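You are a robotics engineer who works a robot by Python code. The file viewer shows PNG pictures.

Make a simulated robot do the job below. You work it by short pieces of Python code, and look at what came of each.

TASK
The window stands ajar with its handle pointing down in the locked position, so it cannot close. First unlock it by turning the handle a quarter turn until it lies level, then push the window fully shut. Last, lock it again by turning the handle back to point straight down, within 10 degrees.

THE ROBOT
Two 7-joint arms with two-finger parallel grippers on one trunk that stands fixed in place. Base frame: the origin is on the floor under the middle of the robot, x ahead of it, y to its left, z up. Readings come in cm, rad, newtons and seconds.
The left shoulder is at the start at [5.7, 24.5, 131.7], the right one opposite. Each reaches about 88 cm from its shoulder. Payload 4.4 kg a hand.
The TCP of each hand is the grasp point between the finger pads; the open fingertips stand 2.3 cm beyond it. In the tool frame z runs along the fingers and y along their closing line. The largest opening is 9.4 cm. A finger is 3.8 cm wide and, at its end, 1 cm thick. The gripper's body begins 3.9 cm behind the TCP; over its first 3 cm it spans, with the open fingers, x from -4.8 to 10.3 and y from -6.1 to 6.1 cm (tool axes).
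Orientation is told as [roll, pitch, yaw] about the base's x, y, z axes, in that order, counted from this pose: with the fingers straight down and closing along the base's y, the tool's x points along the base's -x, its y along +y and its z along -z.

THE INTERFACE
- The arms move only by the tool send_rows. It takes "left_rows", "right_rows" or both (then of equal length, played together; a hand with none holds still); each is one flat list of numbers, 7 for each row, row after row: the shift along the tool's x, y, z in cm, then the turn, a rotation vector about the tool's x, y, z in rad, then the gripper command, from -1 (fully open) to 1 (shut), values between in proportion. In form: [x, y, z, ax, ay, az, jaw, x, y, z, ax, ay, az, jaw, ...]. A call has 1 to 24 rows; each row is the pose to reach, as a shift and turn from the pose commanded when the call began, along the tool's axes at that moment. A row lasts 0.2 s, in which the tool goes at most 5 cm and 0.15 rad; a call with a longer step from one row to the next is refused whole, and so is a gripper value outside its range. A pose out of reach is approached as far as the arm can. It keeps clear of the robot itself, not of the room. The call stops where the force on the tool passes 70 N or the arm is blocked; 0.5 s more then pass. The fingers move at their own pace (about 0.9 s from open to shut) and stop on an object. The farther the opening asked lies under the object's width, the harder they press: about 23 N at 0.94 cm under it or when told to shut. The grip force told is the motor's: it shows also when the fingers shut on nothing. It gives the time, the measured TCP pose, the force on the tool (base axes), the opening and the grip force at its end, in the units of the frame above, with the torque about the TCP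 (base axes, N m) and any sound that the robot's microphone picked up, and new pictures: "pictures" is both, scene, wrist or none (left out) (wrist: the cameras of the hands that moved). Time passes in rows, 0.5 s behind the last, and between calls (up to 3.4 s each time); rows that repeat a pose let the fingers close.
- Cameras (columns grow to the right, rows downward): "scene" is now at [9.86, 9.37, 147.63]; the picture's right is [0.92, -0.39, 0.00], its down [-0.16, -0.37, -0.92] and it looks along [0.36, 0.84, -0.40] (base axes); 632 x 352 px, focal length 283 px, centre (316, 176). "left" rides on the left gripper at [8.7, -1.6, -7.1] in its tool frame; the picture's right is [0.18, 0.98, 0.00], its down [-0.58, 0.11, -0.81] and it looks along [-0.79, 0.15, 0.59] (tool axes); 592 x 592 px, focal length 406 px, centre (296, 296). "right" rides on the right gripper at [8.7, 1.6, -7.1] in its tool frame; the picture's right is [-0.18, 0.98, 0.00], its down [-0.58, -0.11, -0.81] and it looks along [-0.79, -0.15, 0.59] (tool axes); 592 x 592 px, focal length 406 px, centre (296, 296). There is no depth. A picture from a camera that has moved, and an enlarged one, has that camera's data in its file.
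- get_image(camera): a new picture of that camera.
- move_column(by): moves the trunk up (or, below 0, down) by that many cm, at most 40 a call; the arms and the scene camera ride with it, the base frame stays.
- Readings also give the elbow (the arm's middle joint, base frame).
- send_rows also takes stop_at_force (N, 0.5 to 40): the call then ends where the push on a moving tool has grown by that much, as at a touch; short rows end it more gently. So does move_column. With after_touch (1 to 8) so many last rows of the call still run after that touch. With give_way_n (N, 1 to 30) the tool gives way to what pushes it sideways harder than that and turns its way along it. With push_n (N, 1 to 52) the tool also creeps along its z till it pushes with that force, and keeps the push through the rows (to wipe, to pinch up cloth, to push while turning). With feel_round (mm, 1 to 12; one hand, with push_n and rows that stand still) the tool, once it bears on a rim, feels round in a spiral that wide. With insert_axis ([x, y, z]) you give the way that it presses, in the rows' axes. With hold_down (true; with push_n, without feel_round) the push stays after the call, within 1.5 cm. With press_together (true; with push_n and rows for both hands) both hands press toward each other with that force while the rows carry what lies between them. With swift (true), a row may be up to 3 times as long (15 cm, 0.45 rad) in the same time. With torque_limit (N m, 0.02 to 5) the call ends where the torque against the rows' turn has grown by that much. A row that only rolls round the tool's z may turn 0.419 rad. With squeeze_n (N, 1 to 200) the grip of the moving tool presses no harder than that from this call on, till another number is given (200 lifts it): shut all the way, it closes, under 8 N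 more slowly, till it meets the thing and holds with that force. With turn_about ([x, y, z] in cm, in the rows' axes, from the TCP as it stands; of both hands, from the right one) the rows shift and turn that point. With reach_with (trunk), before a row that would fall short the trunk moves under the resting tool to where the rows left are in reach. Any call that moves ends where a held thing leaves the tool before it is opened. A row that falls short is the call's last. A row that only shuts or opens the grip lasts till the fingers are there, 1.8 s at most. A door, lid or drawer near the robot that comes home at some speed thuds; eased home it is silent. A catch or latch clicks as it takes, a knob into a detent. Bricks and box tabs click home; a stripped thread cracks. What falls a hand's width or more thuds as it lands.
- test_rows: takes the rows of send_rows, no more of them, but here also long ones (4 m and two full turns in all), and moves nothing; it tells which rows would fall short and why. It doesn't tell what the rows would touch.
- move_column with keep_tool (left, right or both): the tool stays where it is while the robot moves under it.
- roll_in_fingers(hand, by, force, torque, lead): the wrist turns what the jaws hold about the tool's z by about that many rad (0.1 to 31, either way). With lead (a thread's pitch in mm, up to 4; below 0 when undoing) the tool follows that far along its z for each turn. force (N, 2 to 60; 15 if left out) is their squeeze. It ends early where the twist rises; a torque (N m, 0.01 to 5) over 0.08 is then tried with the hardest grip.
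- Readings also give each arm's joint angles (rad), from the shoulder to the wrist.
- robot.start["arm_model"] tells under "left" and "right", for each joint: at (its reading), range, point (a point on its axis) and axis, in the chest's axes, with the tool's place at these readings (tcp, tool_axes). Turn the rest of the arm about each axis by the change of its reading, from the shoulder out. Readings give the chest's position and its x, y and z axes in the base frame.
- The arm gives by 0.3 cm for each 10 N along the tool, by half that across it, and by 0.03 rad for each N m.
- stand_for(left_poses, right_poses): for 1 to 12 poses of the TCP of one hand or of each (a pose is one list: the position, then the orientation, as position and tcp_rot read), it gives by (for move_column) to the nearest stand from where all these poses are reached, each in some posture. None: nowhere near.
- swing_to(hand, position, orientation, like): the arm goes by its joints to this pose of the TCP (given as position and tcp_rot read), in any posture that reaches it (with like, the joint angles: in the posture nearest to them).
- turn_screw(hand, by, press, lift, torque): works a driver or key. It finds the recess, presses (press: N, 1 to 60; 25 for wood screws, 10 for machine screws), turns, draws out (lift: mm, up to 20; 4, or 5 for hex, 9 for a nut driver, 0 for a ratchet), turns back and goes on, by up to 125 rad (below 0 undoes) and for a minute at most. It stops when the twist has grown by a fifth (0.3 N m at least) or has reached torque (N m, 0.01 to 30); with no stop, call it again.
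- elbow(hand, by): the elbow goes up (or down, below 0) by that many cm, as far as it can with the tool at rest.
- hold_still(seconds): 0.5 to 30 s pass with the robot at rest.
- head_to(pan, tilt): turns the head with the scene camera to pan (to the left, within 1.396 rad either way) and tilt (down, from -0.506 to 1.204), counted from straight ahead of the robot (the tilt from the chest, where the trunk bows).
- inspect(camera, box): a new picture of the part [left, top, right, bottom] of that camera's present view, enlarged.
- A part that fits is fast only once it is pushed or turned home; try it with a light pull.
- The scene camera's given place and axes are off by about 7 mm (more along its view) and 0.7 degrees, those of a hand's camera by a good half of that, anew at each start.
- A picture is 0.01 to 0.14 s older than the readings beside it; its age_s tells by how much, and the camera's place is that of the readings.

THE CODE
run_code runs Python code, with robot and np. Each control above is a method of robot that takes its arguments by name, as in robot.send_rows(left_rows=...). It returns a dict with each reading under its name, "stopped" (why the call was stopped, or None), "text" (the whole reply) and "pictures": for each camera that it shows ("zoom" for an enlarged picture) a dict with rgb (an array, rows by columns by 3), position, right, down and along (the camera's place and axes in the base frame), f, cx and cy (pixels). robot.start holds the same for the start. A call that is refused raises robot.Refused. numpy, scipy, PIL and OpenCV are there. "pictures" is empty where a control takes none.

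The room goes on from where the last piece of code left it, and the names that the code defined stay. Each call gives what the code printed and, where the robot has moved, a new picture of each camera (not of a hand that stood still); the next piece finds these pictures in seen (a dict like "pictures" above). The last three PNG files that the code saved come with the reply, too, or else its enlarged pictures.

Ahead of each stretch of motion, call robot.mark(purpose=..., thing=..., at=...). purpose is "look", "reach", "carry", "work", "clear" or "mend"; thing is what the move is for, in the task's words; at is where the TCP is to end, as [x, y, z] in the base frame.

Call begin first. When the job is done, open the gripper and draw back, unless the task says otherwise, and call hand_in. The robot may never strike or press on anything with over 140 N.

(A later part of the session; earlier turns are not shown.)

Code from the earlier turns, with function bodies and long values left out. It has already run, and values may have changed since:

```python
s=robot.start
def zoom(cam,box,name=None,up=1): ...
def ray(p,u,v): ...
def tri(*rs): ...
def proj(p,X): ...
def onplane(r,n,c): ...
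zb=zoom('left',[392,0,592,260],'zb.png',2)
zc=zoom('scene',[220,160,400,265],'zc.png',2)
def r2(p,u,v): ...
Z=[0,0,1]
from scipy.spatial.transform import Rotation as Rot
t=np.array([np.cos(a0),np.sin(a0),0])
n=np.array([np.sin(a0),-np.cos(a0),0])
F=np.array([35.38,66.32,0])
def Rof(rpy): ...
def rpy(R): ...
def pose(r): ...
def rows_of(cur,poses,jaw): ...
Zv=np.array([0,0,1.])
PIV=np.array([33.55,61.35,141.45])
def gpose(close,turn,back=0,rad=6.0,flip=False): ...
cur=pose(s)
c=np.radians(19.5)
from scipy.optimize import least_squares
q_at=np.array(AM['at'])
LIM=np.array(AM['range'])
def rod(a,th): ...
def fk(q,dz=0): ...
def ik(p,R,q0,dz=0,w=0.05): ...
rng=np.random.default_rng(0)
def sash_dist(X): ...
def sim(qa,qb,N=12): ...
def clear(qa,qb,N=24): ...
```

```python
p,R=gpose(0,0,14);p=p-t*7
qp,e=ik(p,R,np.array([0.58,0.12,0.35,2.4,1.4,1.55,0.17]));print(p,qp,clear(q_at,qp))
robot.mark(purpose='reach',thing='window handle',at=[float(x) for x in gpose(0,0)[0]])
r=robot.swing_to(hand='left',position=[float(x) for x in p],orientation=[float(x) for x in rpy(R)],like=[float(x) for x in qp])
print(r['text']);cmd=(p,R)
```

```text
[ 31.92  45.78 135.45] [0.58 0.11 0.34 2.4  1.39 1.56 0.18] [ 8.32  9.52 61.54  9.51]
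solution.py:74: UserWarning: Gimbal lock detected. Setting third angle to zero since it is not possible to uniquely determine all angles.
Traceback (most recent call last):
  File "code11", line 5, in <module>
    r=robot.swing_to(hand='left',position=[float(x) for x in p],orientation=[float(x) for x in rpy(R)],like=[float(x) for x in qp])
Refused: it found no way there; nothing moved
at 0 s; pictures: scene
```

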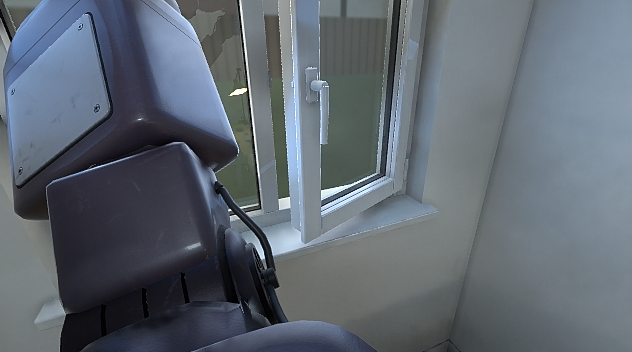

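```python
import warnings;warnings.filterwarnings('ignore')
print(rpy(R),np.abs(Rof(rpy(R))-R).max())
def pl(P_): return [float(x) for x in np.r_[P_[0],rpy(P_[1])]]
print(robot.stand_for(left_poses=[pl((p,R))])['text'])
for b in (14,10,0):
    print(b,robot.stand_for(left_poses=[pl(gpose(0,0,b))])['text'])
print(robot.stand_for(left_poses=[pl(P_) for P_ in [gpose(0,0,10),gpose(0,0),gpose(0,.8),gpose(0,1.57),gpose(c,1.57),gpose(c,.8),gpose(c,0),gpose(c,0,12)]])['text'])
```

```text
[1.21 1.57 0.  ] 2.7755575615628914e-16
by: 0.0
14 by: 0.0
10 by: 0.0
0 by: 0.0
by: 0.0
at 0 s; pictures: scene
```

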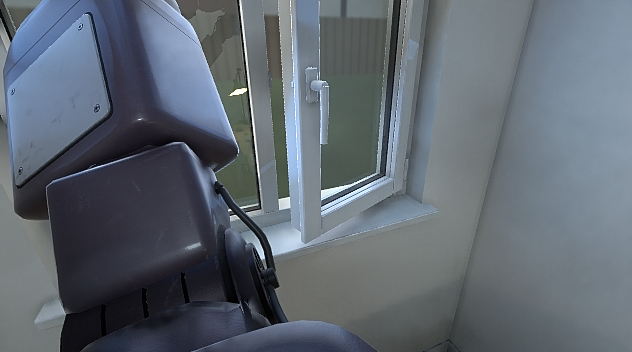

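```python
cands=[]
for back,lat,dz,yaw,q0 in [(14,-7,0,0,[0.5,0.3,0.25,2.4,1.5,1.75,0.18]),(18,-8,0,0,[0.55,0.25,0.15,2.4,1.35,1.8,0.18]),(20,-9,3,0,[0.65,0.25,0.1,2.4,1.35,1.8,0.18]),(22,-10,5,0,[0.65,0.25,0.1,2.4,1.35,1.8,0.18]),(25,-10,5,0,[0.65,0.25,0.1,2.4,1.35,1.8,0.18])]:
    p,R=gpose(0,0,back);p=p+t*lat+Zv*dz;R=rod(Zv,yaw)@R
    qp,e=ik(p,R,np.array(q0));print(back,lat,yaw,p,qp,round(e,2),fk(qp)[2][3],clear(q_at,qp));cands.append((p,R,qp))
```

```text
14 -7 0 [ 31.92  45.78 135.45] [0.53 0.3  0.24 2.4  1.45 1.76 0.15] 0.0 [ 27.52  34.32 102.44] [ 8.48  9.75 61.58  9.38]
18 -8 0 [ 32.39  41.69 135.45] [0.56 0.24 0.13 2.4  1.32 1.79 0.12] 0.0 [ 28.57  31.8  102.49] [11.68  9.54 61.55  8.29]
20 -9 0 [ 32.16  39.46 138.45] [0.66 0.24 0.09 2.4  1.25 1.78 0.01] 0.0 [ 31.77  30.65 104.87] [13.68  9.69 61.46  8.09]
22 -10 0 [ 31.93  37.24 140.45] [ 0.74  0.21  0.05  2.4   1.18  1.76 -0.06] 0.0 [ 33.9   28.97 106.63] [14.37  9.63 61.38  7.64]
25 -10 0 [ 32.99  34.43 140.45] [ 0.76  0.16 -0.01  2.36  1.1   1.78 -0.04] 0.0 [ 34.36  26.79 106.84] [14.49  9.22 61.38  7.22]
at 0 s; pictures: none, as the robot has not moved
```

```python
def swing(p,R,q): return robot.swing_to(hand='left',position=[float(x) for x in p],orientation=[float(x) for x in rpy(R)],like=[float(x) for x in q])
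for i in (1,2,3):
    try:
        r=swing(*cands[i]);cmd=cands[i][:2];print(i,r['text']);break
    except robot.Refused as ex: print(i,ex)
```

```text
1 it found no way there; nothing moved
2 it found no way there; nothing moved
3 it found no way there; nothing moved
at 0 s; pictures: scene
```

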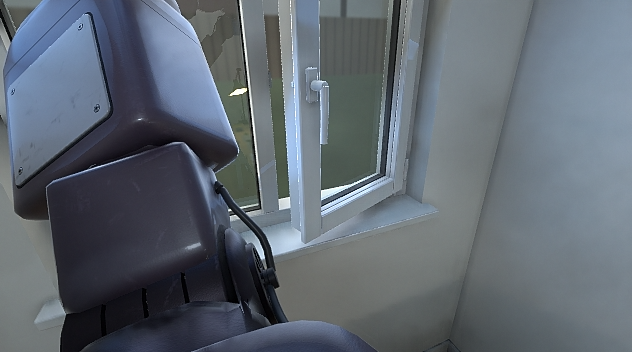

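```python
for i in (1,3):
    qp=cands[i][2]
    path=[fk(q_at+(qp-q_at)*u)[:2] for u in np.linspace(0,1,17)[1:]]
    print(robot.test_rows(left_rows=rows_of(cur,path+[gpose(0,0,8),gpose(0,0),gpose(0,.8),gpose(0,1.57),gpose(c,1.57),gpose(c,0)],-1))['text'])
for dz in (0,-10,-20,-30):
    print('dz',dz);q=np.array([-0.1,2.3,0,2.0,-1.9,1.7,-0.67])
    for P_ in [gpose(0,0,10,flip=True),gpose(0,0,flip=True),gpose(0,.8,flip=True),gpose(0,1.57,flip=True),gpose(c,1.57,flip=True),gpose(c,.8,flip=True),gpose(c,0,flip=True),gpose(c,0,12,flip=True)]:
        q,e=ik(*P_,np.r_[q[0],2.4,q[2:5],1.5,q[6]],dz);print('   ',q,round(e,3),fk(q,dz)[2][3])
```

```text
every row is in reach
every row is in reach
dz 0
    [-0.43  2.55  0.09  2.14 -1.83  1.99 -0.61] 3.281 [ 17.17  46.39 159.56]
    [-0.32  2.55 -0.2   2.11 -1.96  1.87 -0.65] 0.0 [ 14.92  46.8  160.2 ]
    [-0.41  2.53 -0.09  1.95 -1.98  1.87  0.03] 0.0 [ 16.41  47.23 159.24]
    [-0.35  2.52 -0.07  1.87 -2.01  1.89  0.66] 0.0 [ 15.34  47.26 159.67]
    [-0.11  2.55 -0.59  1.88 -2.35  1.29  0.72] 0.0 [ 10.12  47.24 161.2 ]
    [-0.19  2.55 -0.62  1.94 -2.4   1.3   0.09] 0.0 [ 11.62  47.43 160.73]
    [-0.1   2.55 -0.77  2.05 -2.49  1.31 -0.62] 0.0 [  9.61  47.58 161.02]
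    [ 0.03  2.55 -0.61  2.34 -2.37  1.64 -0.65] 0.0 [  7.34  47.14 161.64]
dz -10
    [-0.12  2.55 -0.02  2.09 -1.9   1.99 -0.92] 4.648 [ 11.15  45.87 152.  ]
    [-0.01  2.55 -0.27  2.06 -2.01  1.93 -0.96] 0.0 [  8.76  46.39 152.04]
    [-0.15  2.52 -0.14  1.89 -2.05  1.93 -0.26] 0.0 [ 11.42  47.09 151.05]
    [-0.15  2.52 -0.08  1.77 -2.08  1.92  0.38] 0.0 [ 11.57  46.88 151.17]
    [ 0.14  2.55 -0.59  1.78 -2.3   1.28  0.39] 0.0 [  5.17  47.08 151.76]
    [ 0.14  2.55 -0.67  1.88 -2.35  1.29 -0.25] 0.0 [  5.05  47.26 151.63]
    [ 0.33  2.55 -0.86  2.   -2.45  1.32 -1.02] 0.0 [  1.08  47.76 150.93]
    [ 0.46  2.55 -0.69  2.28 -2.35  1.66 -1.05] 0.0 [ -1.1   47.61 150.61]
dz -20
    [ 0.06  2.55 -0.01  1.95 -2.01  1.99 -1.25] 5.687 [  7.4   45.66 142.69]
    [ 0.16  2.55 -0.24  1.92 -2.09  1.97 -1.27] 0.0 [  5.24  46.21 142.4 ]
    [-0.01  2.52 -0.08  1.74 -2.13  1.95 -0.55] 0.0 [  8.86  46.82 141.72]
    [-0.08  2.52  0.02  1.58 -2.16  1.93  0.09] 0.0 [ 10.2   46.42 141.8 ]
    [ 0.28  2.5  -0.47  1.6  -2.26  1.32  0.05] 0.0 [  3.06  48.26 140.76]
    [ 0.3   2.55 -0.6   1.72 -2.28  1.29 -0.57] 0.0 [  2.01  47.19 141.5 ]
    [ 0.53  2.55 -0.78  1.86 -2.37  1.32 -1.37] 0.0 [ -2.58  47.98 139.91]
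    [ 0.64  2.55 -0.59  2.13 -2.29  1.66 -1.39] 0.0 [ -4.35  47.84 139.41]
dz -30
    [ 0.09  2.55  0.1   1.73 -2.15  1.99 -1.57] 5.898 [  6.59  45.35 132.95]
    [ 0.19  2.55 -0.1   1.7  -2.17  1.97 -1.58] 0.0 [  4.66  45.87 132.63]
    [-0.02  2.53  0.06  1.5  -2.21  1.93 -0.84] 0.0 [  8.96  45.9  132.36]
    [-0.14  2.55  0.2   1.3  -2.26  1.89 -0.2 ] 0.0 [ 11.51  45.34 132.28]
    [ 0.24  2.34 -0.07  1.31 -2.37  1.42 -0.35] 0.0 [  4.96  51.62 127.81]
    [ 0.35  2.47 -0.39  1.49 -2.26  1.34 -0.91] 0.0 [  1.93  48.84 130.17]
    [ 0.53  2.55 -0.6   1.64 -2.26  1.3  -1.65] 0.0 [ -2.33  47.56 130.32]
    [ 0.63  2.55 -0.41  1.91 -2.23  1.64 -1.66] 0.0 [ -4.14  47.34 129.9 ]
at 0 s; pictures: scene
```

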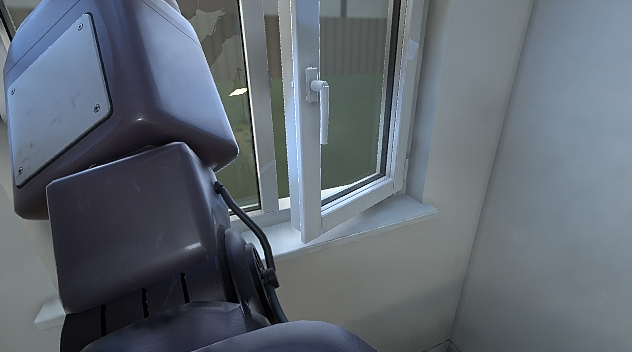

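```python
HV=np.array([(x,y,z) for x in(-4.8,10.3) for y in(-6.1,6.1) for z in(-3.9,-10)]+[(x,y,2.3) for x in(-2,2) for y in(-5.7,5.7)])
def sd(X):
    a=(X-F)@t;b=(X-F)@n
    da=np.maximum(np.maximum(-6-a,a-41),0);db=np.maximum(np.maximum(-7-b,b),0);dz=np.maximum(103-X[:,2],0)
    d1=np.sqrt(da**2+db**2+dz**2)
    d2=np.sqrt(((X-PIV)[:,:2]**2).sum(1)+np.maximum(np.maximum(130-X[:,2],X[:,2]-142.5),0)**2)-1
    d3=np.sqrt(np.maximum(67-X[:,1],0)**2+np.maximum(np.abs(X[:,2]-98.5)-1.5,0)**2)
    return np.minimum(np.minimum(d1,d2),d3)
def cl(q):
    p,R,pts=fk(q);hand=p+HV@R.T;fore=pts[3]+np.outer(np.linspace(0,1,8),pts[5]-pts[3])
    up=pts[1]+np.outer(np.linspace(0,1,6),pts[3]-pts[1])
    return p,R,pts,sd(hand).min(),sd(fore).min(),np.linalg.norm(hand[:,None]-up[None],axis=2).min()
def bez(C,u): return (1-u)**3*C[0]+3*u*(1-u)**2*C[1]+3*u*u*(1-u)*C[2]+u**3*C[3]
pg,Rg=gpose(0,0,15);pg=pg-t*5
U=np.linspace(0,1,15)
def cost(x):
    C=np.vstack([q_at,x.reshape(3,7)]);Q=np.array([bez(C,u) for u in U]);E=[cl(q) for q in Q];res=[]
    for i in range(1,len(U)):
        res+=list(Q[i]-Q[i-1])+list(1.0*Rot.from_matrix(E[i][1]@E[i-1][1].T).as_rotvec())+list(.05*(E[i][0]-E[i-1][0]))
        res+=[.3*max(12-E[i][3],0),.3*max(18-E[i][4],0),.3*max(14-E[i][5],0)]
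        mg=np.array([.3,.3,.3,.15,.3,.2,.3])*min(1,U[i]*4)
        res+=list(3*np.maximum(Q[i]-LIM[:,1]+mg,0)+3*np.maximum(LIM[:,0]+mg-Q[i],0))
    res+=list(2*(E[-1][0]-pg))+list(40*Rot.from_matrix(E[-1][1]@Rg.T).as_rotvec())
    return np.array(res)
qe=cands[0][2]
o=least_squares(cost,np.r_[q_at+(qe-q_at)/3,q_at+(qe-q_at)*2/3,qe],max_nfev=40)
C=np.vstack([q_at,o.x.reshape(3,7)]);prev=None;tot=0
for u in U:
    q=bez(C,u);e=cl(q)
    if prev is not None: tot+=Rot.from_matrix(e[1]@prev.T).magnitude()
    prev=e[1];print(q,e[0],e[1][:,2],'el',e[2][3],np.array(e[3:]),round(tot,2))
path=[fk(bez(C,u))[:2] for u in np.linspace(0,1,17)[1:]]
print(robot.test_rows(left_rows=rows_of(cur,path+[gpose(0,0,8),gpose(0,0),gpose(0,.8),gpose(0,1.57),gpose(c,1.57),gpose(c,0)],-1))['text'])
q=q_at
for P_ in path:
    q,e=ik(*P_,q);E=cl(q);print('  follow',q,round(e,2),E[2][3],np.array(E[3:]))
```

```text
[ 0.25  2.35  0.47  1.79 -0.58  1.93 -2.54] [ 31.    34.03 157.66] [ 0. -0. -1.] el [  4.12  50.29 159.07] [24.16 25.21 18.78] 0
[ 0.13  2.21  0.7   1.94 -0.31  1.86 -2.27] [ 26.69  28.25 154.49] [-0.18 -0.23 -0.96] el [  6.22  53.35 155.86] [28.16 23.95 17.99] 0.29
[ 0.05  2.06  0.84  2.08 -0.08  1.81 -2.01] [ 21.45  26.71 152.76] [-0.37 -0.39 -0.85] el [  7.1   56.63 151.26] [28.29 22.13 16.93] 0.57
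[ 0.01  1.88  0.91  2.19  0.12  1.77 -1.79] [ 16.9   27.68 151.64] [-0.54 -0.49 -0.69] el [  7.25  59.5  145.52] [26.52 20.77 15.04] 0.84
[ 0.01  1.7   0.92  2.28  0.28  1.75 -1.58] [ 13.5   29.91 150.56] [-0.68 -0.54 -0.5 ] el [  7.23  61.47 138.87] [24.7  19.64 13.63] 1.09
[ 0.03  1.51  0.88  2.35  0.43  1.74 -1.39] [ 11.33  32.72 149.25] [-0.79 -0.54 -0.3 ] el [  7.63  62.16 131.67] [23.33 18.62 13.58] 1.33
[ 0.08  1.31  0.8   2.4   0.55  1.74 -1.21] [ 10.41  35.72 147.59] [-0.88 -0.46 -0.11] el [  8.86  61.37 124.42] [22.17 17.65 14.03] 1.56
[ 0.14  1.12  0.7   2.44  0.65  1.74 -1.05] [ 10.76  38.6  145.58] [-0.95 -0.3   0.05] el [ 11.05  59.1  117.67] [18.02 16.79 14.57] 1.79
[ 0.21  0.94  0.58  2.46  0.75  1.75 -0.88] [ 12.37  41.04 143.32] [-0.98 -0.08  0.16] el [ 14.08  55.53 111.96] [14.67 16.58 15.85] 2.04
[ 0.29  0.77  0.47  2.47  0.85  1.76 -0.72] [ 15.14  42.74 141.07] [-0.97  0.17  0.2 ] el [ 17.55  51.04 107.67] [11.99 17.7  15.31] 2.3
[ 0.36  0.62  0.36  2.46  0.94  1.77 -0.56] [ 18.77  43.57 139.12] [-0.89  0.42  0.19] el [ 20.99  46.17 104.87] [12.22 20.06 15.3 ] 2.56
[ 0.43  0.49  0.27  2.44  1.04  1.78 -0.39] [ 22.87  43.66 137.7 ] [-0.77  0.62  0.15] el [ 23.99  41.49 103.38] [13.   23.44 16.11] 2.82
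[ 0.49  0.39  0.21  2.42  1.16  1.78 -0.21] [ 27.02  43.49 136.8 ] [-0.62  0.78  0.1 ] el [ 26.28  37.56 102.83] [11.78 26.88 17.36] 3.07
[ 0.53  0.32  0.19  2.38  1.29  1.78 -0.02] [ 30.9   43.8  136.18] [-0.47  0.88  0.05] el [ 27.75  34.86 102.79] [11.88 29.42 18.87] 3.3
[0.55 0.29 0.23 2.33 1.44 1.77 0.19] [ 34.15  45.54 135.45] [-0.35  0.94 -0.  ] el [ 28.35  33.79 102.88] [11.73 29.4  20.59] 3.5
every row is in reach
  follow [ 0.28  2.31  0.47  1.93 -0.3   1.84 -2.39] 0.0 [  3.92  51.42 157.97] [27.96 25.77 18.  ]
  follow [ 0.37  2.19  0.44  2.06 -0.09  1.81 -2.2 ] 0.0 [  4.07  54.27 154.73] [28.44 24.7  17.18]
  follow [ 0.44  1.97  0.47  2.17  0.07  1.78 -1.9 ] 0.0 [  6.66  58.36 148.27] [27.3  21.61 15.04]
  follow [ 0.37  1.73  0.61  2.25  0.2   1.74 -1.59] 0.0 [  9.75  60.95 140.53] [25.55 18.62 14.06]
  follow [ 0.27  1.55  0.73  2.32  0.33  1.7  -1.39] 0.0 [ 10.64  61.83 133.83] [24.14 17.53 13.5 ]
  follow [ 0.16  1.41  0.8   2.37  0.45  1.7  -1.27] 0.0 [ 10.    61.81 128.22] [23.03 17.5  14.05]
  follow [ 0.07  1.3   0.8   2.41  0.56  1.74 -1.2 ] 0.0 [  8.73  61.26 123.82] [21.65 17.57 14.  ]
  follow [ 0.01  1.22  0.73  2.43  0.66  1.83 -1.16] 0.0 [  7.73  60.56 120.8 ] [18.02 17.13 13.96]
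  follow [ 0.    1.18  0.61  2.45  0.75  1.94 -1.12] 0.0 [  7.75  59.98 119.05] [14.99 16.84 14.26]
  follow [ 0.11  1.07  0.45  2.46  0.83  1.99 -0.98] 0.0 [ 11.02  58.   115.21] [12.43 16.67 15.1 ]
  follow [ 0.24  0.91  0.32  2.46  0.92  1.99 -0.8 ] 0.0 [ 15.49  54.44 110.96] [12.15 16.67 14.77]
  follow [ 0.34  0.77  0.22  2.45  1.01  1.99 -0.61] 0.0 [ 19.53  50.44 108.05] [12.19 17.16 15.09]
  follow [ 0.42  0.66  0.15  2.43  1.11  1.99 -0.43] 0.0 [ 22.83  46.57 106.3 ] [12.53 18.96 15.69]
  follow [ 0.47  0.57  0.1   2.41  1.23  1.99 -0.24] 0.0 [ 25.21  43.35 105.41] [11.71 21.35 16.41]
  follow [ 0.51  0.51  0.1   2.37  1.35  1.99 -0.04] 0.0 [ 26.61  41.26 105.04] [11.91 23.17 17.84]
  follow [0.52 0.49 0.12 2.33 1.5  1.99 0.17] 0.0 [ 26.94  40.65 104.91] [11.73 23.73 19.45]
at 0 s; pictures: scene
```

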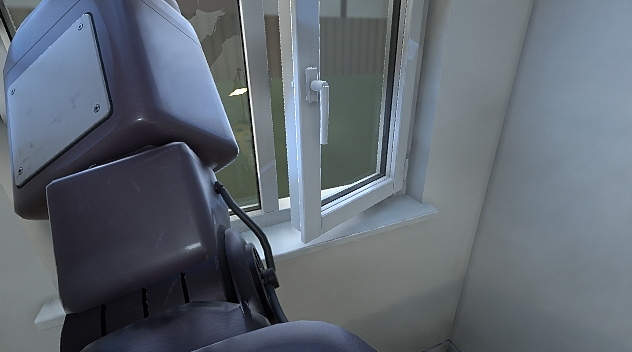

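```python
def cost(x):
    C=np.vstack([q_at,x.reshape(3,7)]);Q=np.array([bez(C,u) for u in U]);E=[cl(q) for q in Q];res=[]
    for i in range(1,len(U)):
        res+=list(Q[i]-Q[i-1])+list(1.5*Rot.from_matrix(E[i][1]@E[i-1][1].T).as_rotvec())+list(.08*(E[i][0]-E[i-1][0]))
        res+=[.3*max(11-E[i][3],0),.3*max(15-E[i][4],0),.3*max(16.5-E[i][5],0)]
        mg=np.array([.3,.3,.3,.15,.3,.25,.3])*min(1,U[i]*4)
        res+=list(5*np.maximum(Q[i]-LIM[:,1]+mg,0)+5*np.maximum(LIM[:,0]+mg-Q[i],0))
    res+=list(2*(E[-1][0]-pg))+list(40*Rot.from_matrix(E[-1][1]@Rg.T).as_rotvec())
    return np.array(res)
o=least_squares(cost,o.x,max_nfev=40)
C=np.vstack([q_at,o.x.reshape(3,7)])
uu=np.linspace(0,1,200);PP=[fk(bez(C,u))[:2] for u in uu]
L=np.r_[0,np.cumsum([Rot.from_matrix(PP[i+1][1]@PP[i][1].T).magnitude() for i in range(199)])];print(L[-1])
N=28
path=[fk(bez(C,u))[:2] for u in np.interp(np.linspace(0,L[-1],N+1)[1:],L,uu)];path[-1]=(pg,Rg)
q=q_at
for P_ in path:
    q,e=ik(*P_,q);E=cl(q);print('  follow',q,round(e,2),P_[0],E[2][3],np.array(E[3:]))
print(robot.test_rows(left_rows=rows_of(cur,path[1::2]+[gpose(0,0,8),gpose(0,0),gpose(0,.8),gpose(0,1.57),gpose(c,1.57),gpose(c,0),gpose(c,0,14)],-1))['text'])
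print(robot.test_rows(left_rows=rows_of(cur,path[:24],-1))['text'])
```

```text
3.579160726214098
  follow [ 0.25  2.34  0.47  1.83 -0.45  1.89 -2.46] 0.0 [ 30.14  31.92 156.3 ] [  4.27  50.62 158.77] [25.34 25.09 18.4 ]
  follow [ 0.25  2.32  0.45  1.88 -0.33  1.86 -2.39] 0.0 [ 29.02  30.29 155.22] [  4.34  51.15 158.26] [26.31 24.81 18.28]
  follow [ 0.27  2.29  0.43  1.92 -0.23  1.84 -2.31] 0.0 [ 27.75  29.11 154.39] [  4.38  51.89 157.51] [26.53 24.37 18.39]
  follow [ 0.29  2.25  0.4   1.96 -0.13  1.82 -2.23] 0.0 [ 26.39  28.34 153.77] [  4.44  52.84 156.47] [26.5  23.76 18.33]
  follow [ 0.33  2.21  0.37  2.   -0.04  1.81 -2.13] 0.0 [ 25.    27.94 153.31] [  4.57  54.01 155.08] [26.27 22.97 18.64]
  follow [ 0.37  2.14  0.33  2.04  0.04  1.8  -2.02] 0.0 [ 23.62  27.89 152.96] [  4.95  55.46 153.17] [25.61 21.94 17.6 ]
  follow [ 0.42  2.05  0.31  2.08  0.11  1.79 -1.88] 0.0 [ 22.27  28.14 152.68] [  5.92  57.28 150.33] [24.63 20.51 16.96]
  follow [ 0.43  1.91  0.34  2.12  0.16  1.77 -1.7 ] 0.0 [ 20.98  28.69 152.42] [  7.89  59.27 146.16] [23.69 18.61 16.65]
  follow [ 0.39  1.78  0.42  2.15  0.22  1.75 -1.53] 0.0 [ 19.77  29.5  152.13] [  9.58  60.6  141.97] [22.77 17.08 16.12]
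  follow [ 0.33  1.68  0.5   2.18  0.28  1.73 -1.4 ] 0.0 [ 18.67  30.55 151.76] [ 10.4   61.34 138.33] [21.88 16.13 15.99]
  follow [ 0.26  1.6   0.55  2.21  0.35  1.72 -1.3 ] 0.0 [ 17.72  31.79 151.28] [ 10.58  61.74 135.15] [21.02 15.57 16.07]
  follow [ 0.19  1.53  0.59  2.24  0.42  1.72 -1.23] 0.0 [ 16.95  33.17 150.64] [ 10.34  61.92 132.37] [20.18 15.08 16.23]
  follow [ 0.14  1.47  0.6   2.27  0.49  1.75 -1.17] 0.0 [ 16.4   34.62 149.84] [  9.87  61.94 130.05] [19.38 14.8  16.37]
  follow [ 0.1   1.43  0.59  2.29  0.56  1.79 -1.13] 0.0 [ 16.11  36.06 148.89] [  9.38  61.87 128.22] [18.39 14.64 16.45]
  follow [ 0.07  1.4   0.55  2.31  0.62  1.85 -1.09] 0.0 [ 16.1   37.42 147.84] [  9.05  61.76 126.92] [16.98 14.58 16.45]
  follow [ 0.06  1.38  0.49  2.33  0.68  1.92 -1.06] 0.0 [ 16.35  38.65 146.74] [  9.02  61.64 126.07] [16.07 14.64 16.19]
  follow [ 0.08  1.35  0.42  2.35  0.72  1.99 -1.02] 0.0 [ 16.85  39.73 145.62] [  9.63  61.42 125.08] [15.78 14.54 15.98]
  follow [ 0.17  1.25  0.34  2.36  0.77  1.99 -0.9 ] 0.0 [ 17.57  40.65 144.53] [ 12.03  60.24 121.45] [15.42 14.43 16.52]
  follow [ 0.24  1.14  0.29  2.37  0.82  1.99 -0.78] 0.0 [ 18.5   41.42 143.49] [ 14.38  58.66 118.26] [15.12 14.52 16.52]
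  follow [ 0.3   1.05  0.24  2.38  0.87  1.99 -0.67] 0.0 [ 19.61  42.07 142.51] [ 16.64  56.77 115.5 ] [15.48 14.58 16.16]
  follow [ 0.35  0.95  0.2   2.39  0.93  1.99 -0.56] 0.0 [ 20.9   42.61 141.59] [ 18.74  54.68 113.16] [15.45 14.57 16.07]
  follow [ 0.39  0.87  0.17  2.39  0.99  1.99 -0.45] 0.0 [ 22.33  43.05 140.72] [ 20.66  52.45 111.19] [14.81 14.87 15.84]
  follow [ 0.43  0.79  0.15  2.39  1.05  1.99 -0.35] 0.0 [ 23.93  43.44 139.9 ] [ 22.37  50.17 109.56] [13.28 15.87 15.84]
  follow [ 0.46  0.71  0.13  2.38  1.12  1.99 -0.25] 0.0 [ 25.67  43.79 139.11] [ 23.83  47.91 108.23] [12.04 17.35 16.08]
  follow [ 0.48  0.64  0.12  2.37  1.2   1.99 -0.15] 0.0 [ 27.57  44.12 138.32] [ 25.04  45.75 107.14] [11.17 19.06 16.61]
  follow [ 0.5   0.58  0.12  2.36  1.29  1.99 -0.04] 0.0 [ 29.62  44.5  137.48] [ 25.97  43.76 106.26] [10.69 20.8  17.43]
  follow [0.51 0.53 0.12 2.35 1.39 1.99 0.06] 0.0 [ 31.81  44.95 136.55] [ 26.61  42.03 105.53] [10.89 22.4  18.57]
  follow [0.52 0.49 0.12 2.33 1.51 1.99 0.17] 0.0 [ 34.15  45.55 135.45] [ 26.93  40.66 104.91] [11.72 23.72 19.46]
every row is in reach
every row is in reach
at 0 s; pictures: scene
```

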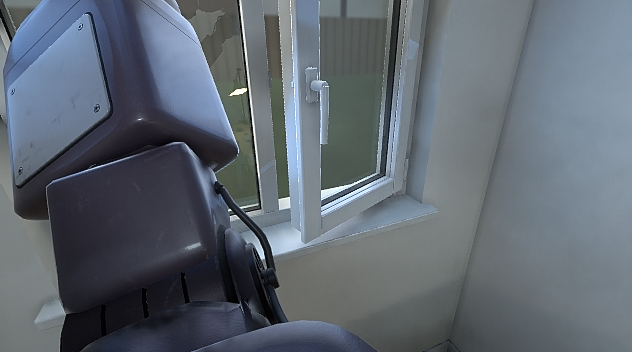

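```python
robot.mark(purpose='reach',thing='window handle',at=[float(x) for x in gpose(0,0)[0]])
r=robot.send_rows(left_rows=rows_of(cur,path[:9],-1),pictures='none');print(r['text']);cmd=path[8]
q=np.array(r['left_joint angles']);E=cl(q);print(E[3:])
if r['stopped'] is None and E[4]>14 and np.linalg.norm(pose(r)[0]-cmd[0])<1:
    r=robot.send_rows(left_rows=rows_of(cmd,path[9:],-1),pictures='none');print(r['text']);cmd=path[-1]
```

```text
clock: 2.3
left_position: [19.82, 29.55, 152.25]
left_tcp_rot: [-0.644, 0.931, -0.008]
left_wrist_force: [0.5, -0.1, -0.3]
left_wrist_torque: [-0.04, 0.01, -0.01]
left_finger_gap: 9.4
left_gripper_force: 0.1
left_joint angles: [0.483, 1.735, 0.365, 2.154, 0.208, 1.742, -1.478]
left_elbow: [10.98, 60.89, 140.29]
right_position: [38.27, 6.93, 159.53]
right_tcp_rot: [0.002, -0.001, -0.001]
right_wrist_force: [0.0, -0.5, 0.4]
right_wrist_torque: [0.01, -0.01, -0.01]
right_finger_gap: 9.4
right_gripper_force: 0.0
right_joint angles: [2.32, 0.625, -1.175, 1.375, -0.806, 1.911, -1.667]
right_elbow: [32.83, -24.88, 162.16]
left joints allow a turn about the tool's z of: [3.665, -4.538]
trunk travel left (down, up): [-32.4, 6.4]
chest position: [3.13, 0.0, 131.61]
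chest axes: [[1.0, 0.0, -0.0082], [0.0, 1.0, -0.0002], [0.0082, 0.0002, 1.0]]
head pan, tilt: [1.173, 0.414]
(np.float64(22.678448511446142), np.float64(16.51985155138243), np.float64(16.088850406648866))
clock: 6.6
left_position: [34.13, 45.61, 135.38]
left_tcp_rot: [0.758, 1.567, -0.452]
left_wrist_force: [-0.2, 0.1, -1.1]
left_wrist_torque: [0.0, 0.0, -0.03]
left_finger_gap: 9.4
left_gripper_force: 0.0
left_joint angles: [0.569, 0.213, 0.278, 2.334, 1.419, 1.686, 0.211]
left_elbow: [29.04, 31.0, 102.4]
right_position: [38.23, 6.92, 159.55]
right_tcp_rot: [0.002, -0.001, -0.001]
right_wrist_force: [-0.1, 0.4, -0.2]
right_wrist_torque: [0.02, 0.0, 0.0]
right_finger_gap: 9.4
right_gripper_force: 0.1
right_joint angles: [2.318, 0.625, -1.175, 1.377, -0.806, 1.911, -1.665]
right_elbow: [32.83, -24.88, 162.16]
left joints allow a turn about the tool's z of: [3.142, -2.793]
trunk travel left (down, up): [-32.4, 6.4]
chest position: [3.22, 0.0, 131.61]
chest axes: [[1.0, 0.0, -0.0077], [0.0, 1.0, -0.0002], [0.0077, 0.0002, 1.0]]
head pan, tilt: [1.173, 0.414]
at 7 s; pictures: scene, left
```

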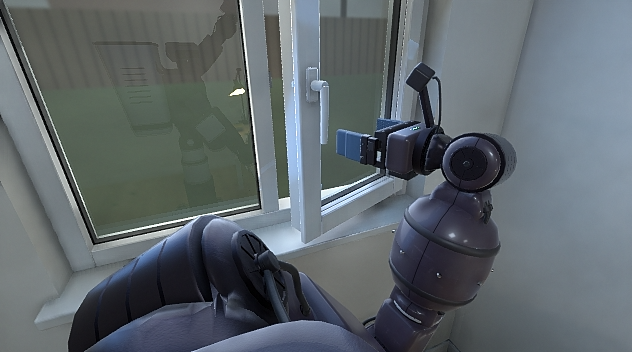

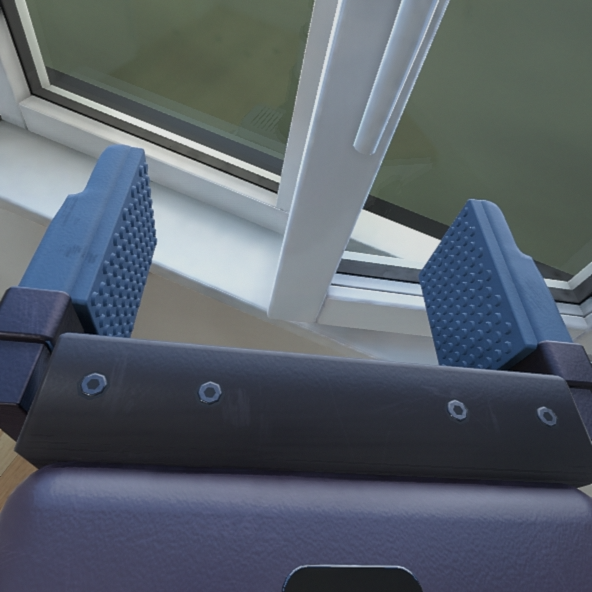

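```python
S1=seen['scene'];L1=seen['left']
print(proj(L1,[33.65,61.09,129.99]),proj(L1,[30.17,64.31,103.2]),proj(L1,[35.38,66.32,103.2]))
zl=zoom('left',[290,0,470,180],'zl.png',2)
zm=zoom('left',[240,170,420,350],'zm.png',2)
zs=zoom('scene',[285,85,400,175],'zs.png',2)
```

```text
[362.5  155.55] [270.76 322.82] [316.4  327.14]
at 7 s; pictures: zl.png, zm.png, zs.png
```

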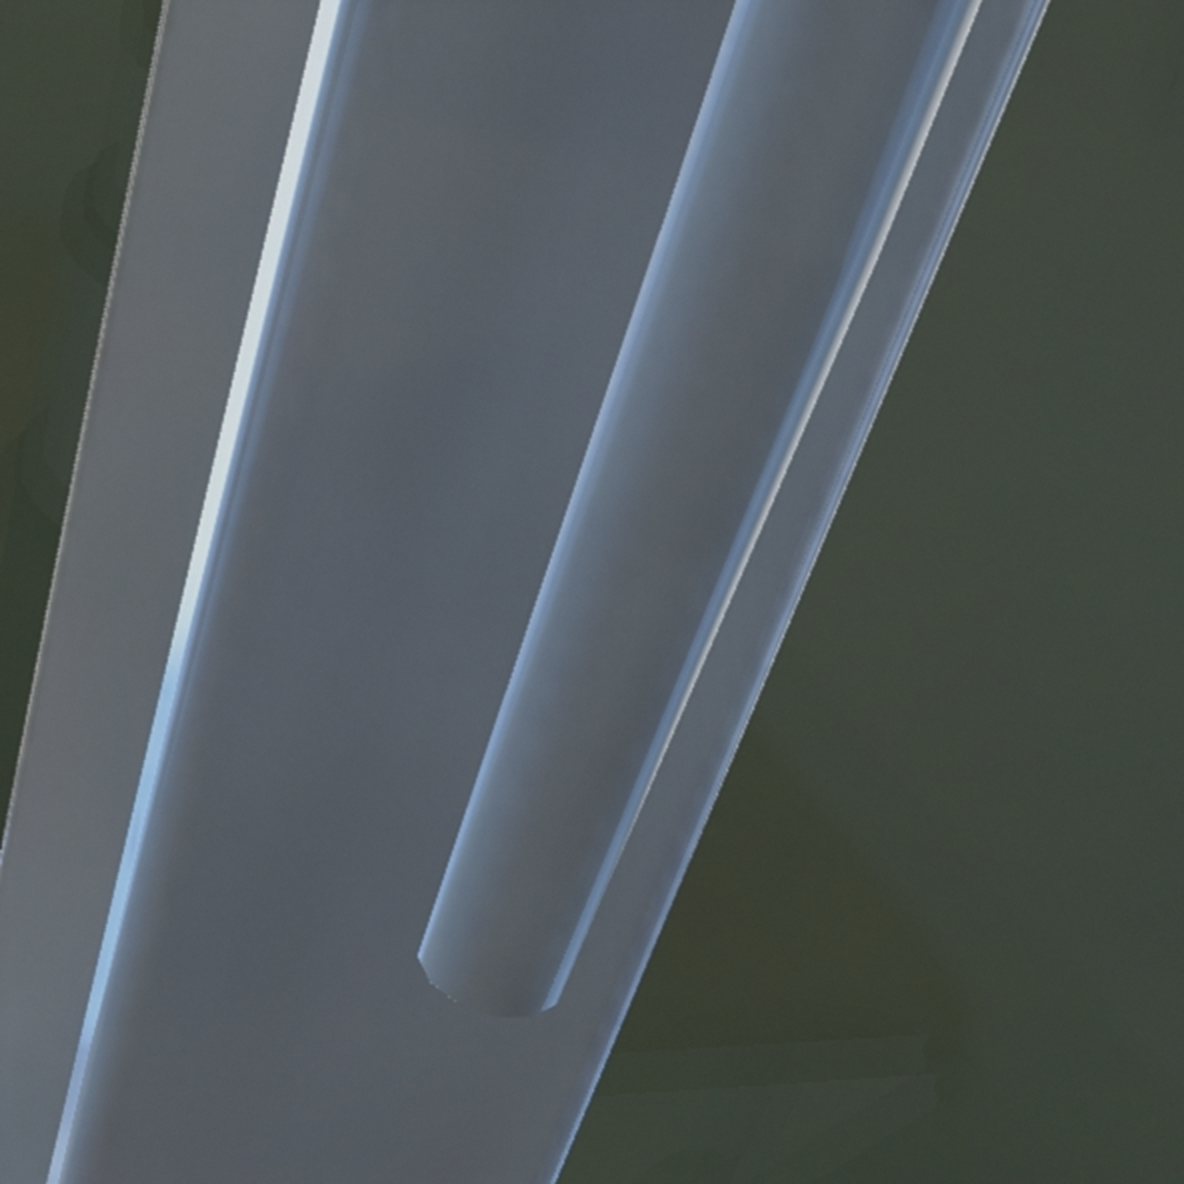

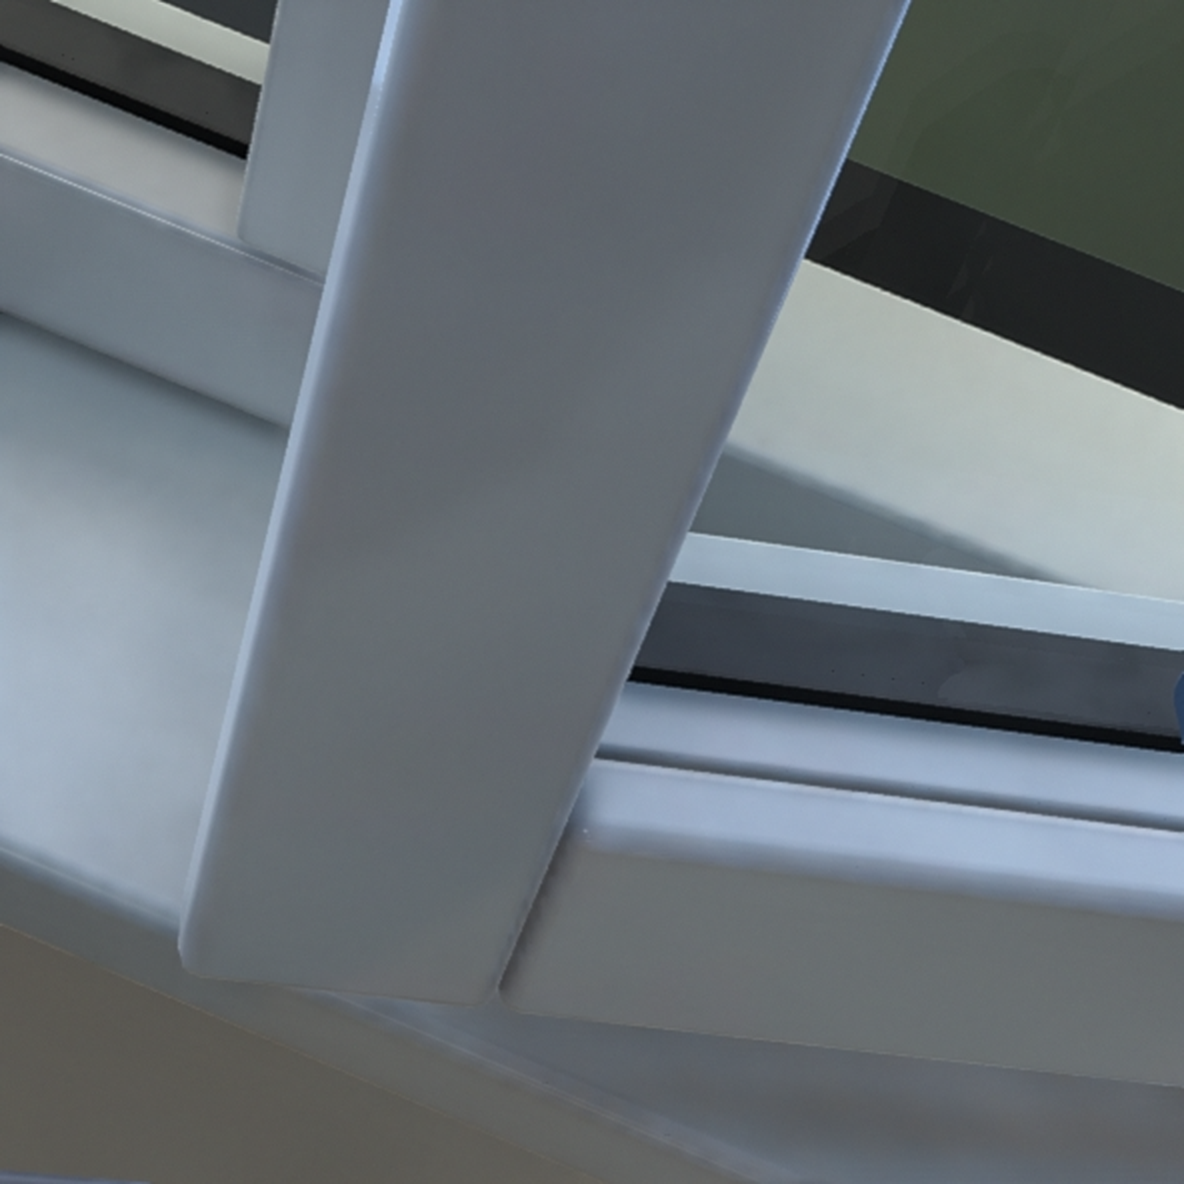

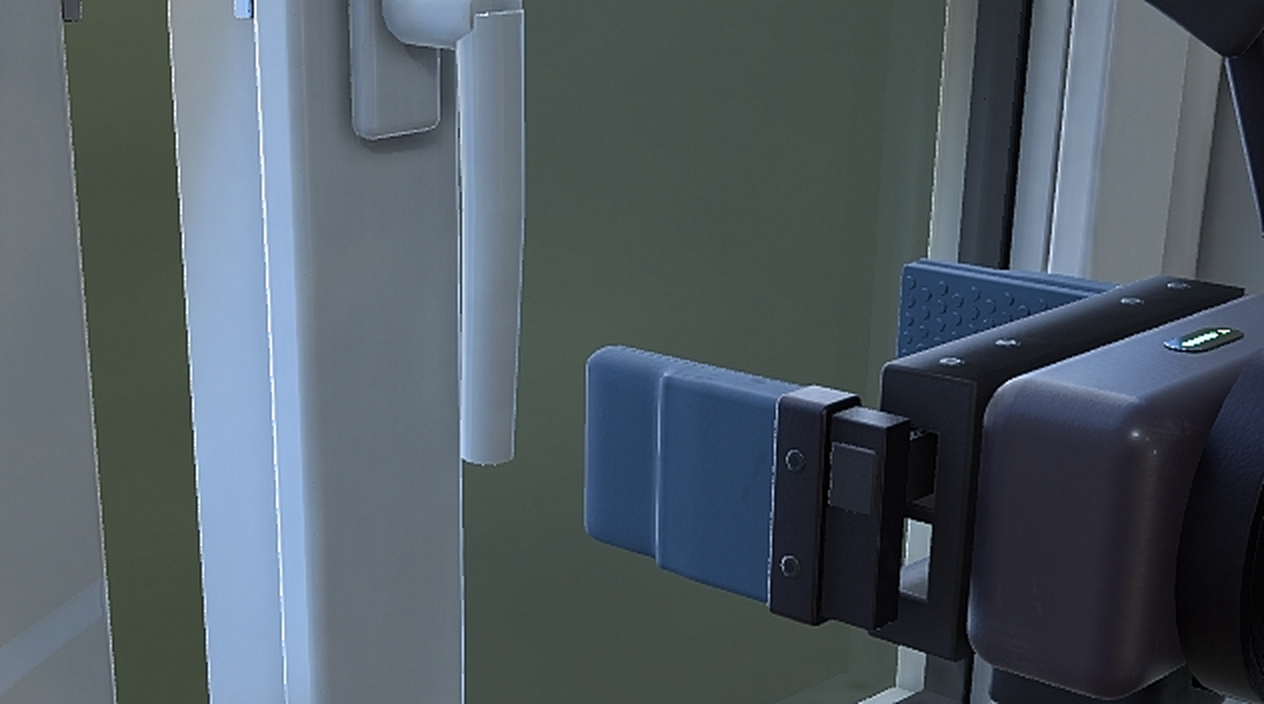

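```python
pm,Rm=pose(r)
for v,uv in [((1.9,4.7,2.3),(903,263)),((1.9,-5.7,2.3),(587,356)),((-1.9,-5.7,2.3),(585,539))]:
    print(proj(zs,pm+Rm@np.array(v))*2,uv,zs['f']*2)
for v,uv in [((1.9,4.7,2.3),(470,198)),((-1.9,4.7,2.3),(419,272)),((1.9,-4.7,2.3),(146,148)),((-1.9,-4.7,2.3),(158,242))]:
    print(proj(L1,pm+Rm@np.array(v)),uv)
print('tip centre',tri(r2(zs,488,459),r2(zl,488,980)))
print('stile bottom',tri(r2(zc,710,498),r2(zm,497,1003)))
print('bead near',tri(r2(zc,708,347),r2(zm,595,755)),tri(r2(zb,1113,90),r2(zm,595,755)))
for uv in [(595,752),(1184,825)]: print(onplane(r2(zm,*uv),Z,108.7))
for uv in [(0,155),(322,283)]: print(onplane(r2(zm,*uv),Z,105.2))
print(onplane(ray(L1,20,107),Z,105.2))
# lever edges
for uv in [(418,956),(557,1005),(735,0),(981,0)]:
    x=onplane(r2(zl,*uv),n,n@PIV-.4);print(x,(x-PIV)@t)
for uv in [(318,0),(1050,0),(48,1184),(558,1184)]:
    x=onplane(r2(zl,*uv),n,n@F);print('stile',x,(x-PIV)@t)
for uv in [(178,950),(497,990)]:
    x=onplane(r2(zm,*uv),n,n@F);print('stile',x,(x-PIV)@t)
```

```text
[893.61 262.23] (903, 263) 2210.8
[563.97 346.43] (587, 356) 2210.8
[559.73 539.11] (585, 539) 2210.8
[471.76 196.12] (470, 198)
[417.15 276.45] (419, 272)
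[137.78 143.25] (146, 148)
[151.91 243.71] (158, 242)
tip centre (array([ 33.62,  61.65, 129.97]), [0.12643919028091904, 0.12643919028093942])
stile bottom (array([ 35.25,  66.42, 103.51]), [0.28796812457806237, 0.2879681245780735])
bead near (array([ 35.2 ,  66.88, 110.29]), [0.4318542774912878, 0.4318542774912894]) (array([ 35.11,  68.51, 109.31]), [0.302703848208292, 0.3027038482082806])
[ 34.92  68.77 108.7 ]
[ 45.17  72.55 108.7 ]
[ 18.13  80.91 105.2 ]
[ 25.66  81.01 105.2 ]
[-17.04  80.26 105.2 ]
[ 32.88  61.53 130.14] -0.5618437507997589
[ 34.26  62.04 129.89] 0.9054681109666313
[ 32.81  61.5  137.92] -0.6404833096961976
[ 34.42  62.1  138.25] 1.0785446031251602
stile [ 29.31  64.04 136.28] -3.027454548306089
stile [ 34.87  66.13 137.42] 2.911816509559522
stile [ 29.38  64.06 124.15] -2.952590493072776
stile [ 34.94  66.15 125.29] 2.991370014541405
stile [ 29.53  64.12 104.84] -2.7879108419194756
stile [ 34.97  66.17 104.63] 3.021372398587048
at 7 s; pictures: none, as the robot has not moved
```

```python
PIV=np.array([33.55,61.65,141.45]);RAD=6.5
pG,RG=gpose(0,0,rad=RAD)
Cc=[cmd[0],cmd[0]+t*3-n*2,pG+n*9,pG]
us=np.linspace(0,1,11)[1:];us=np.sin(us*np.pi/2)**1.3
pp=[(bez(Cc,u),RG) for u in us]
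robot.mark(purpose='reach',thing='window handle',at=[float(x) for x in pG])
def show(r): print({k:r[k] for k in r if k.startswith('left') or k in('stopped','clock')},[l for l in r['text'].split('\n') if not l.startswith(('left_','right_','chest','head','trunk','clock'))])
r=robot.send_rows(left_rows=rows_of(cmd,pp,np.linspace(-.9,-.1,10)),pictures='none');show(r);cmd=pp[-1]
```

```text
{'stopped': None, 'clock': 9.0, 'left_position': [33.48, 61.71, 134.98], 'left_tcp_rot': [-0.841, 1.568, -2.05], 'left_wrist_force': [-0.6, 0.7, -1.6], 'left_wrist_torque': [0.0, 0.0, -0.01], 'left_finger_gap': 5.2, 'left_gripper_force': 0.0, 'left_joint angles': [0.504, 0.41, 0.632, 2.15, 1.803, 1.531, 0.353], 'left_elbow': [26.25, 39.52, 103.7], "left joints allow a turn about the tool's z of": [3.491, -2.618]} ["left joints allow a turn about the tool's z of: [3.491, -2.618]"]
at 9 s; pictures: scene, left
```

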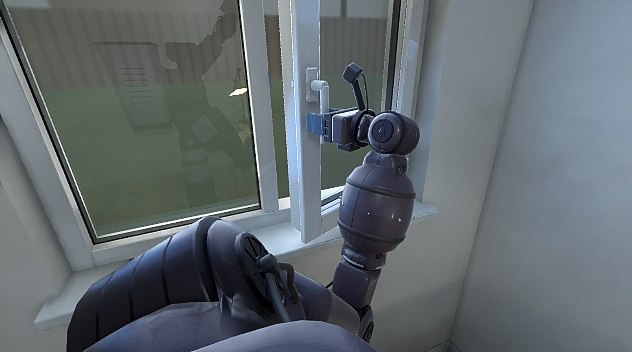

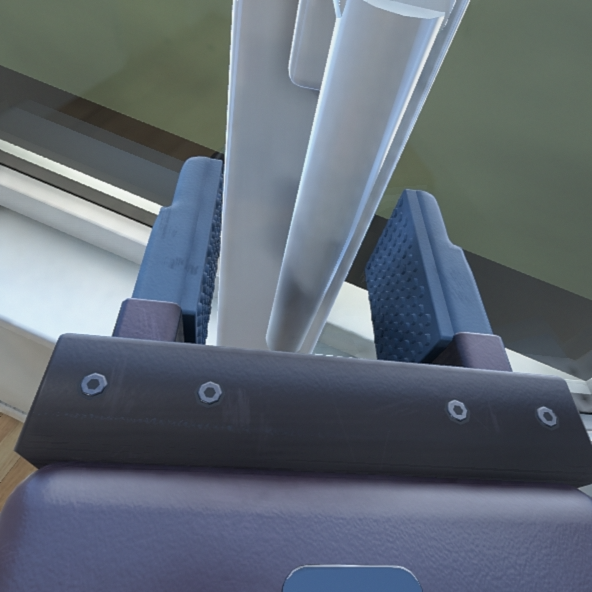

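```python
L2=seen['left'];S2=seen['scene']
zn=zoom('left',[270,0,470,200],'zn.png',2)
zo=zoom('left',[190,150,430,390],'zo.png',2)
zp=zoom('scene',[280,60,380,150],'zp.png',2)
pm,Rm=pose(r)
for uv in [(345,3),(443,15),(395,14),(305,165),(376,175),(267,342),(300,350)]:
    x=onplane(ray(L2,*uv),n,n@PIV);print(uv,x,Rm.T@(x-pm))
```

```text
(345, 3) [ 33.07  61.47 141.5 ] [ 6.52 -0.48 -0.09]
(443, 15) [ 34.46  61.99 141.62] [ 6.64  1.   -0.1 ]
(395, 14) [ 33.79  61.74 141.5 ] [ 6.52  0.29 -0.09]
(305, 165) [ 33.05  61.46 138.65] [ 3.67 -0.5  -0.09]
(376, 175) [ 34.45  61.99 138.69] [ 3.71  1.   -0.09]
(267, 342) [ 33.19  61.51 131.38] [-3.6  -0.33 -0.07]
(300, 350) [ 34.34  61.95 131.03] [-3.95  0.89 -0.08]
at 9 s; pictures: zn.png, zo.png, zp.png
```

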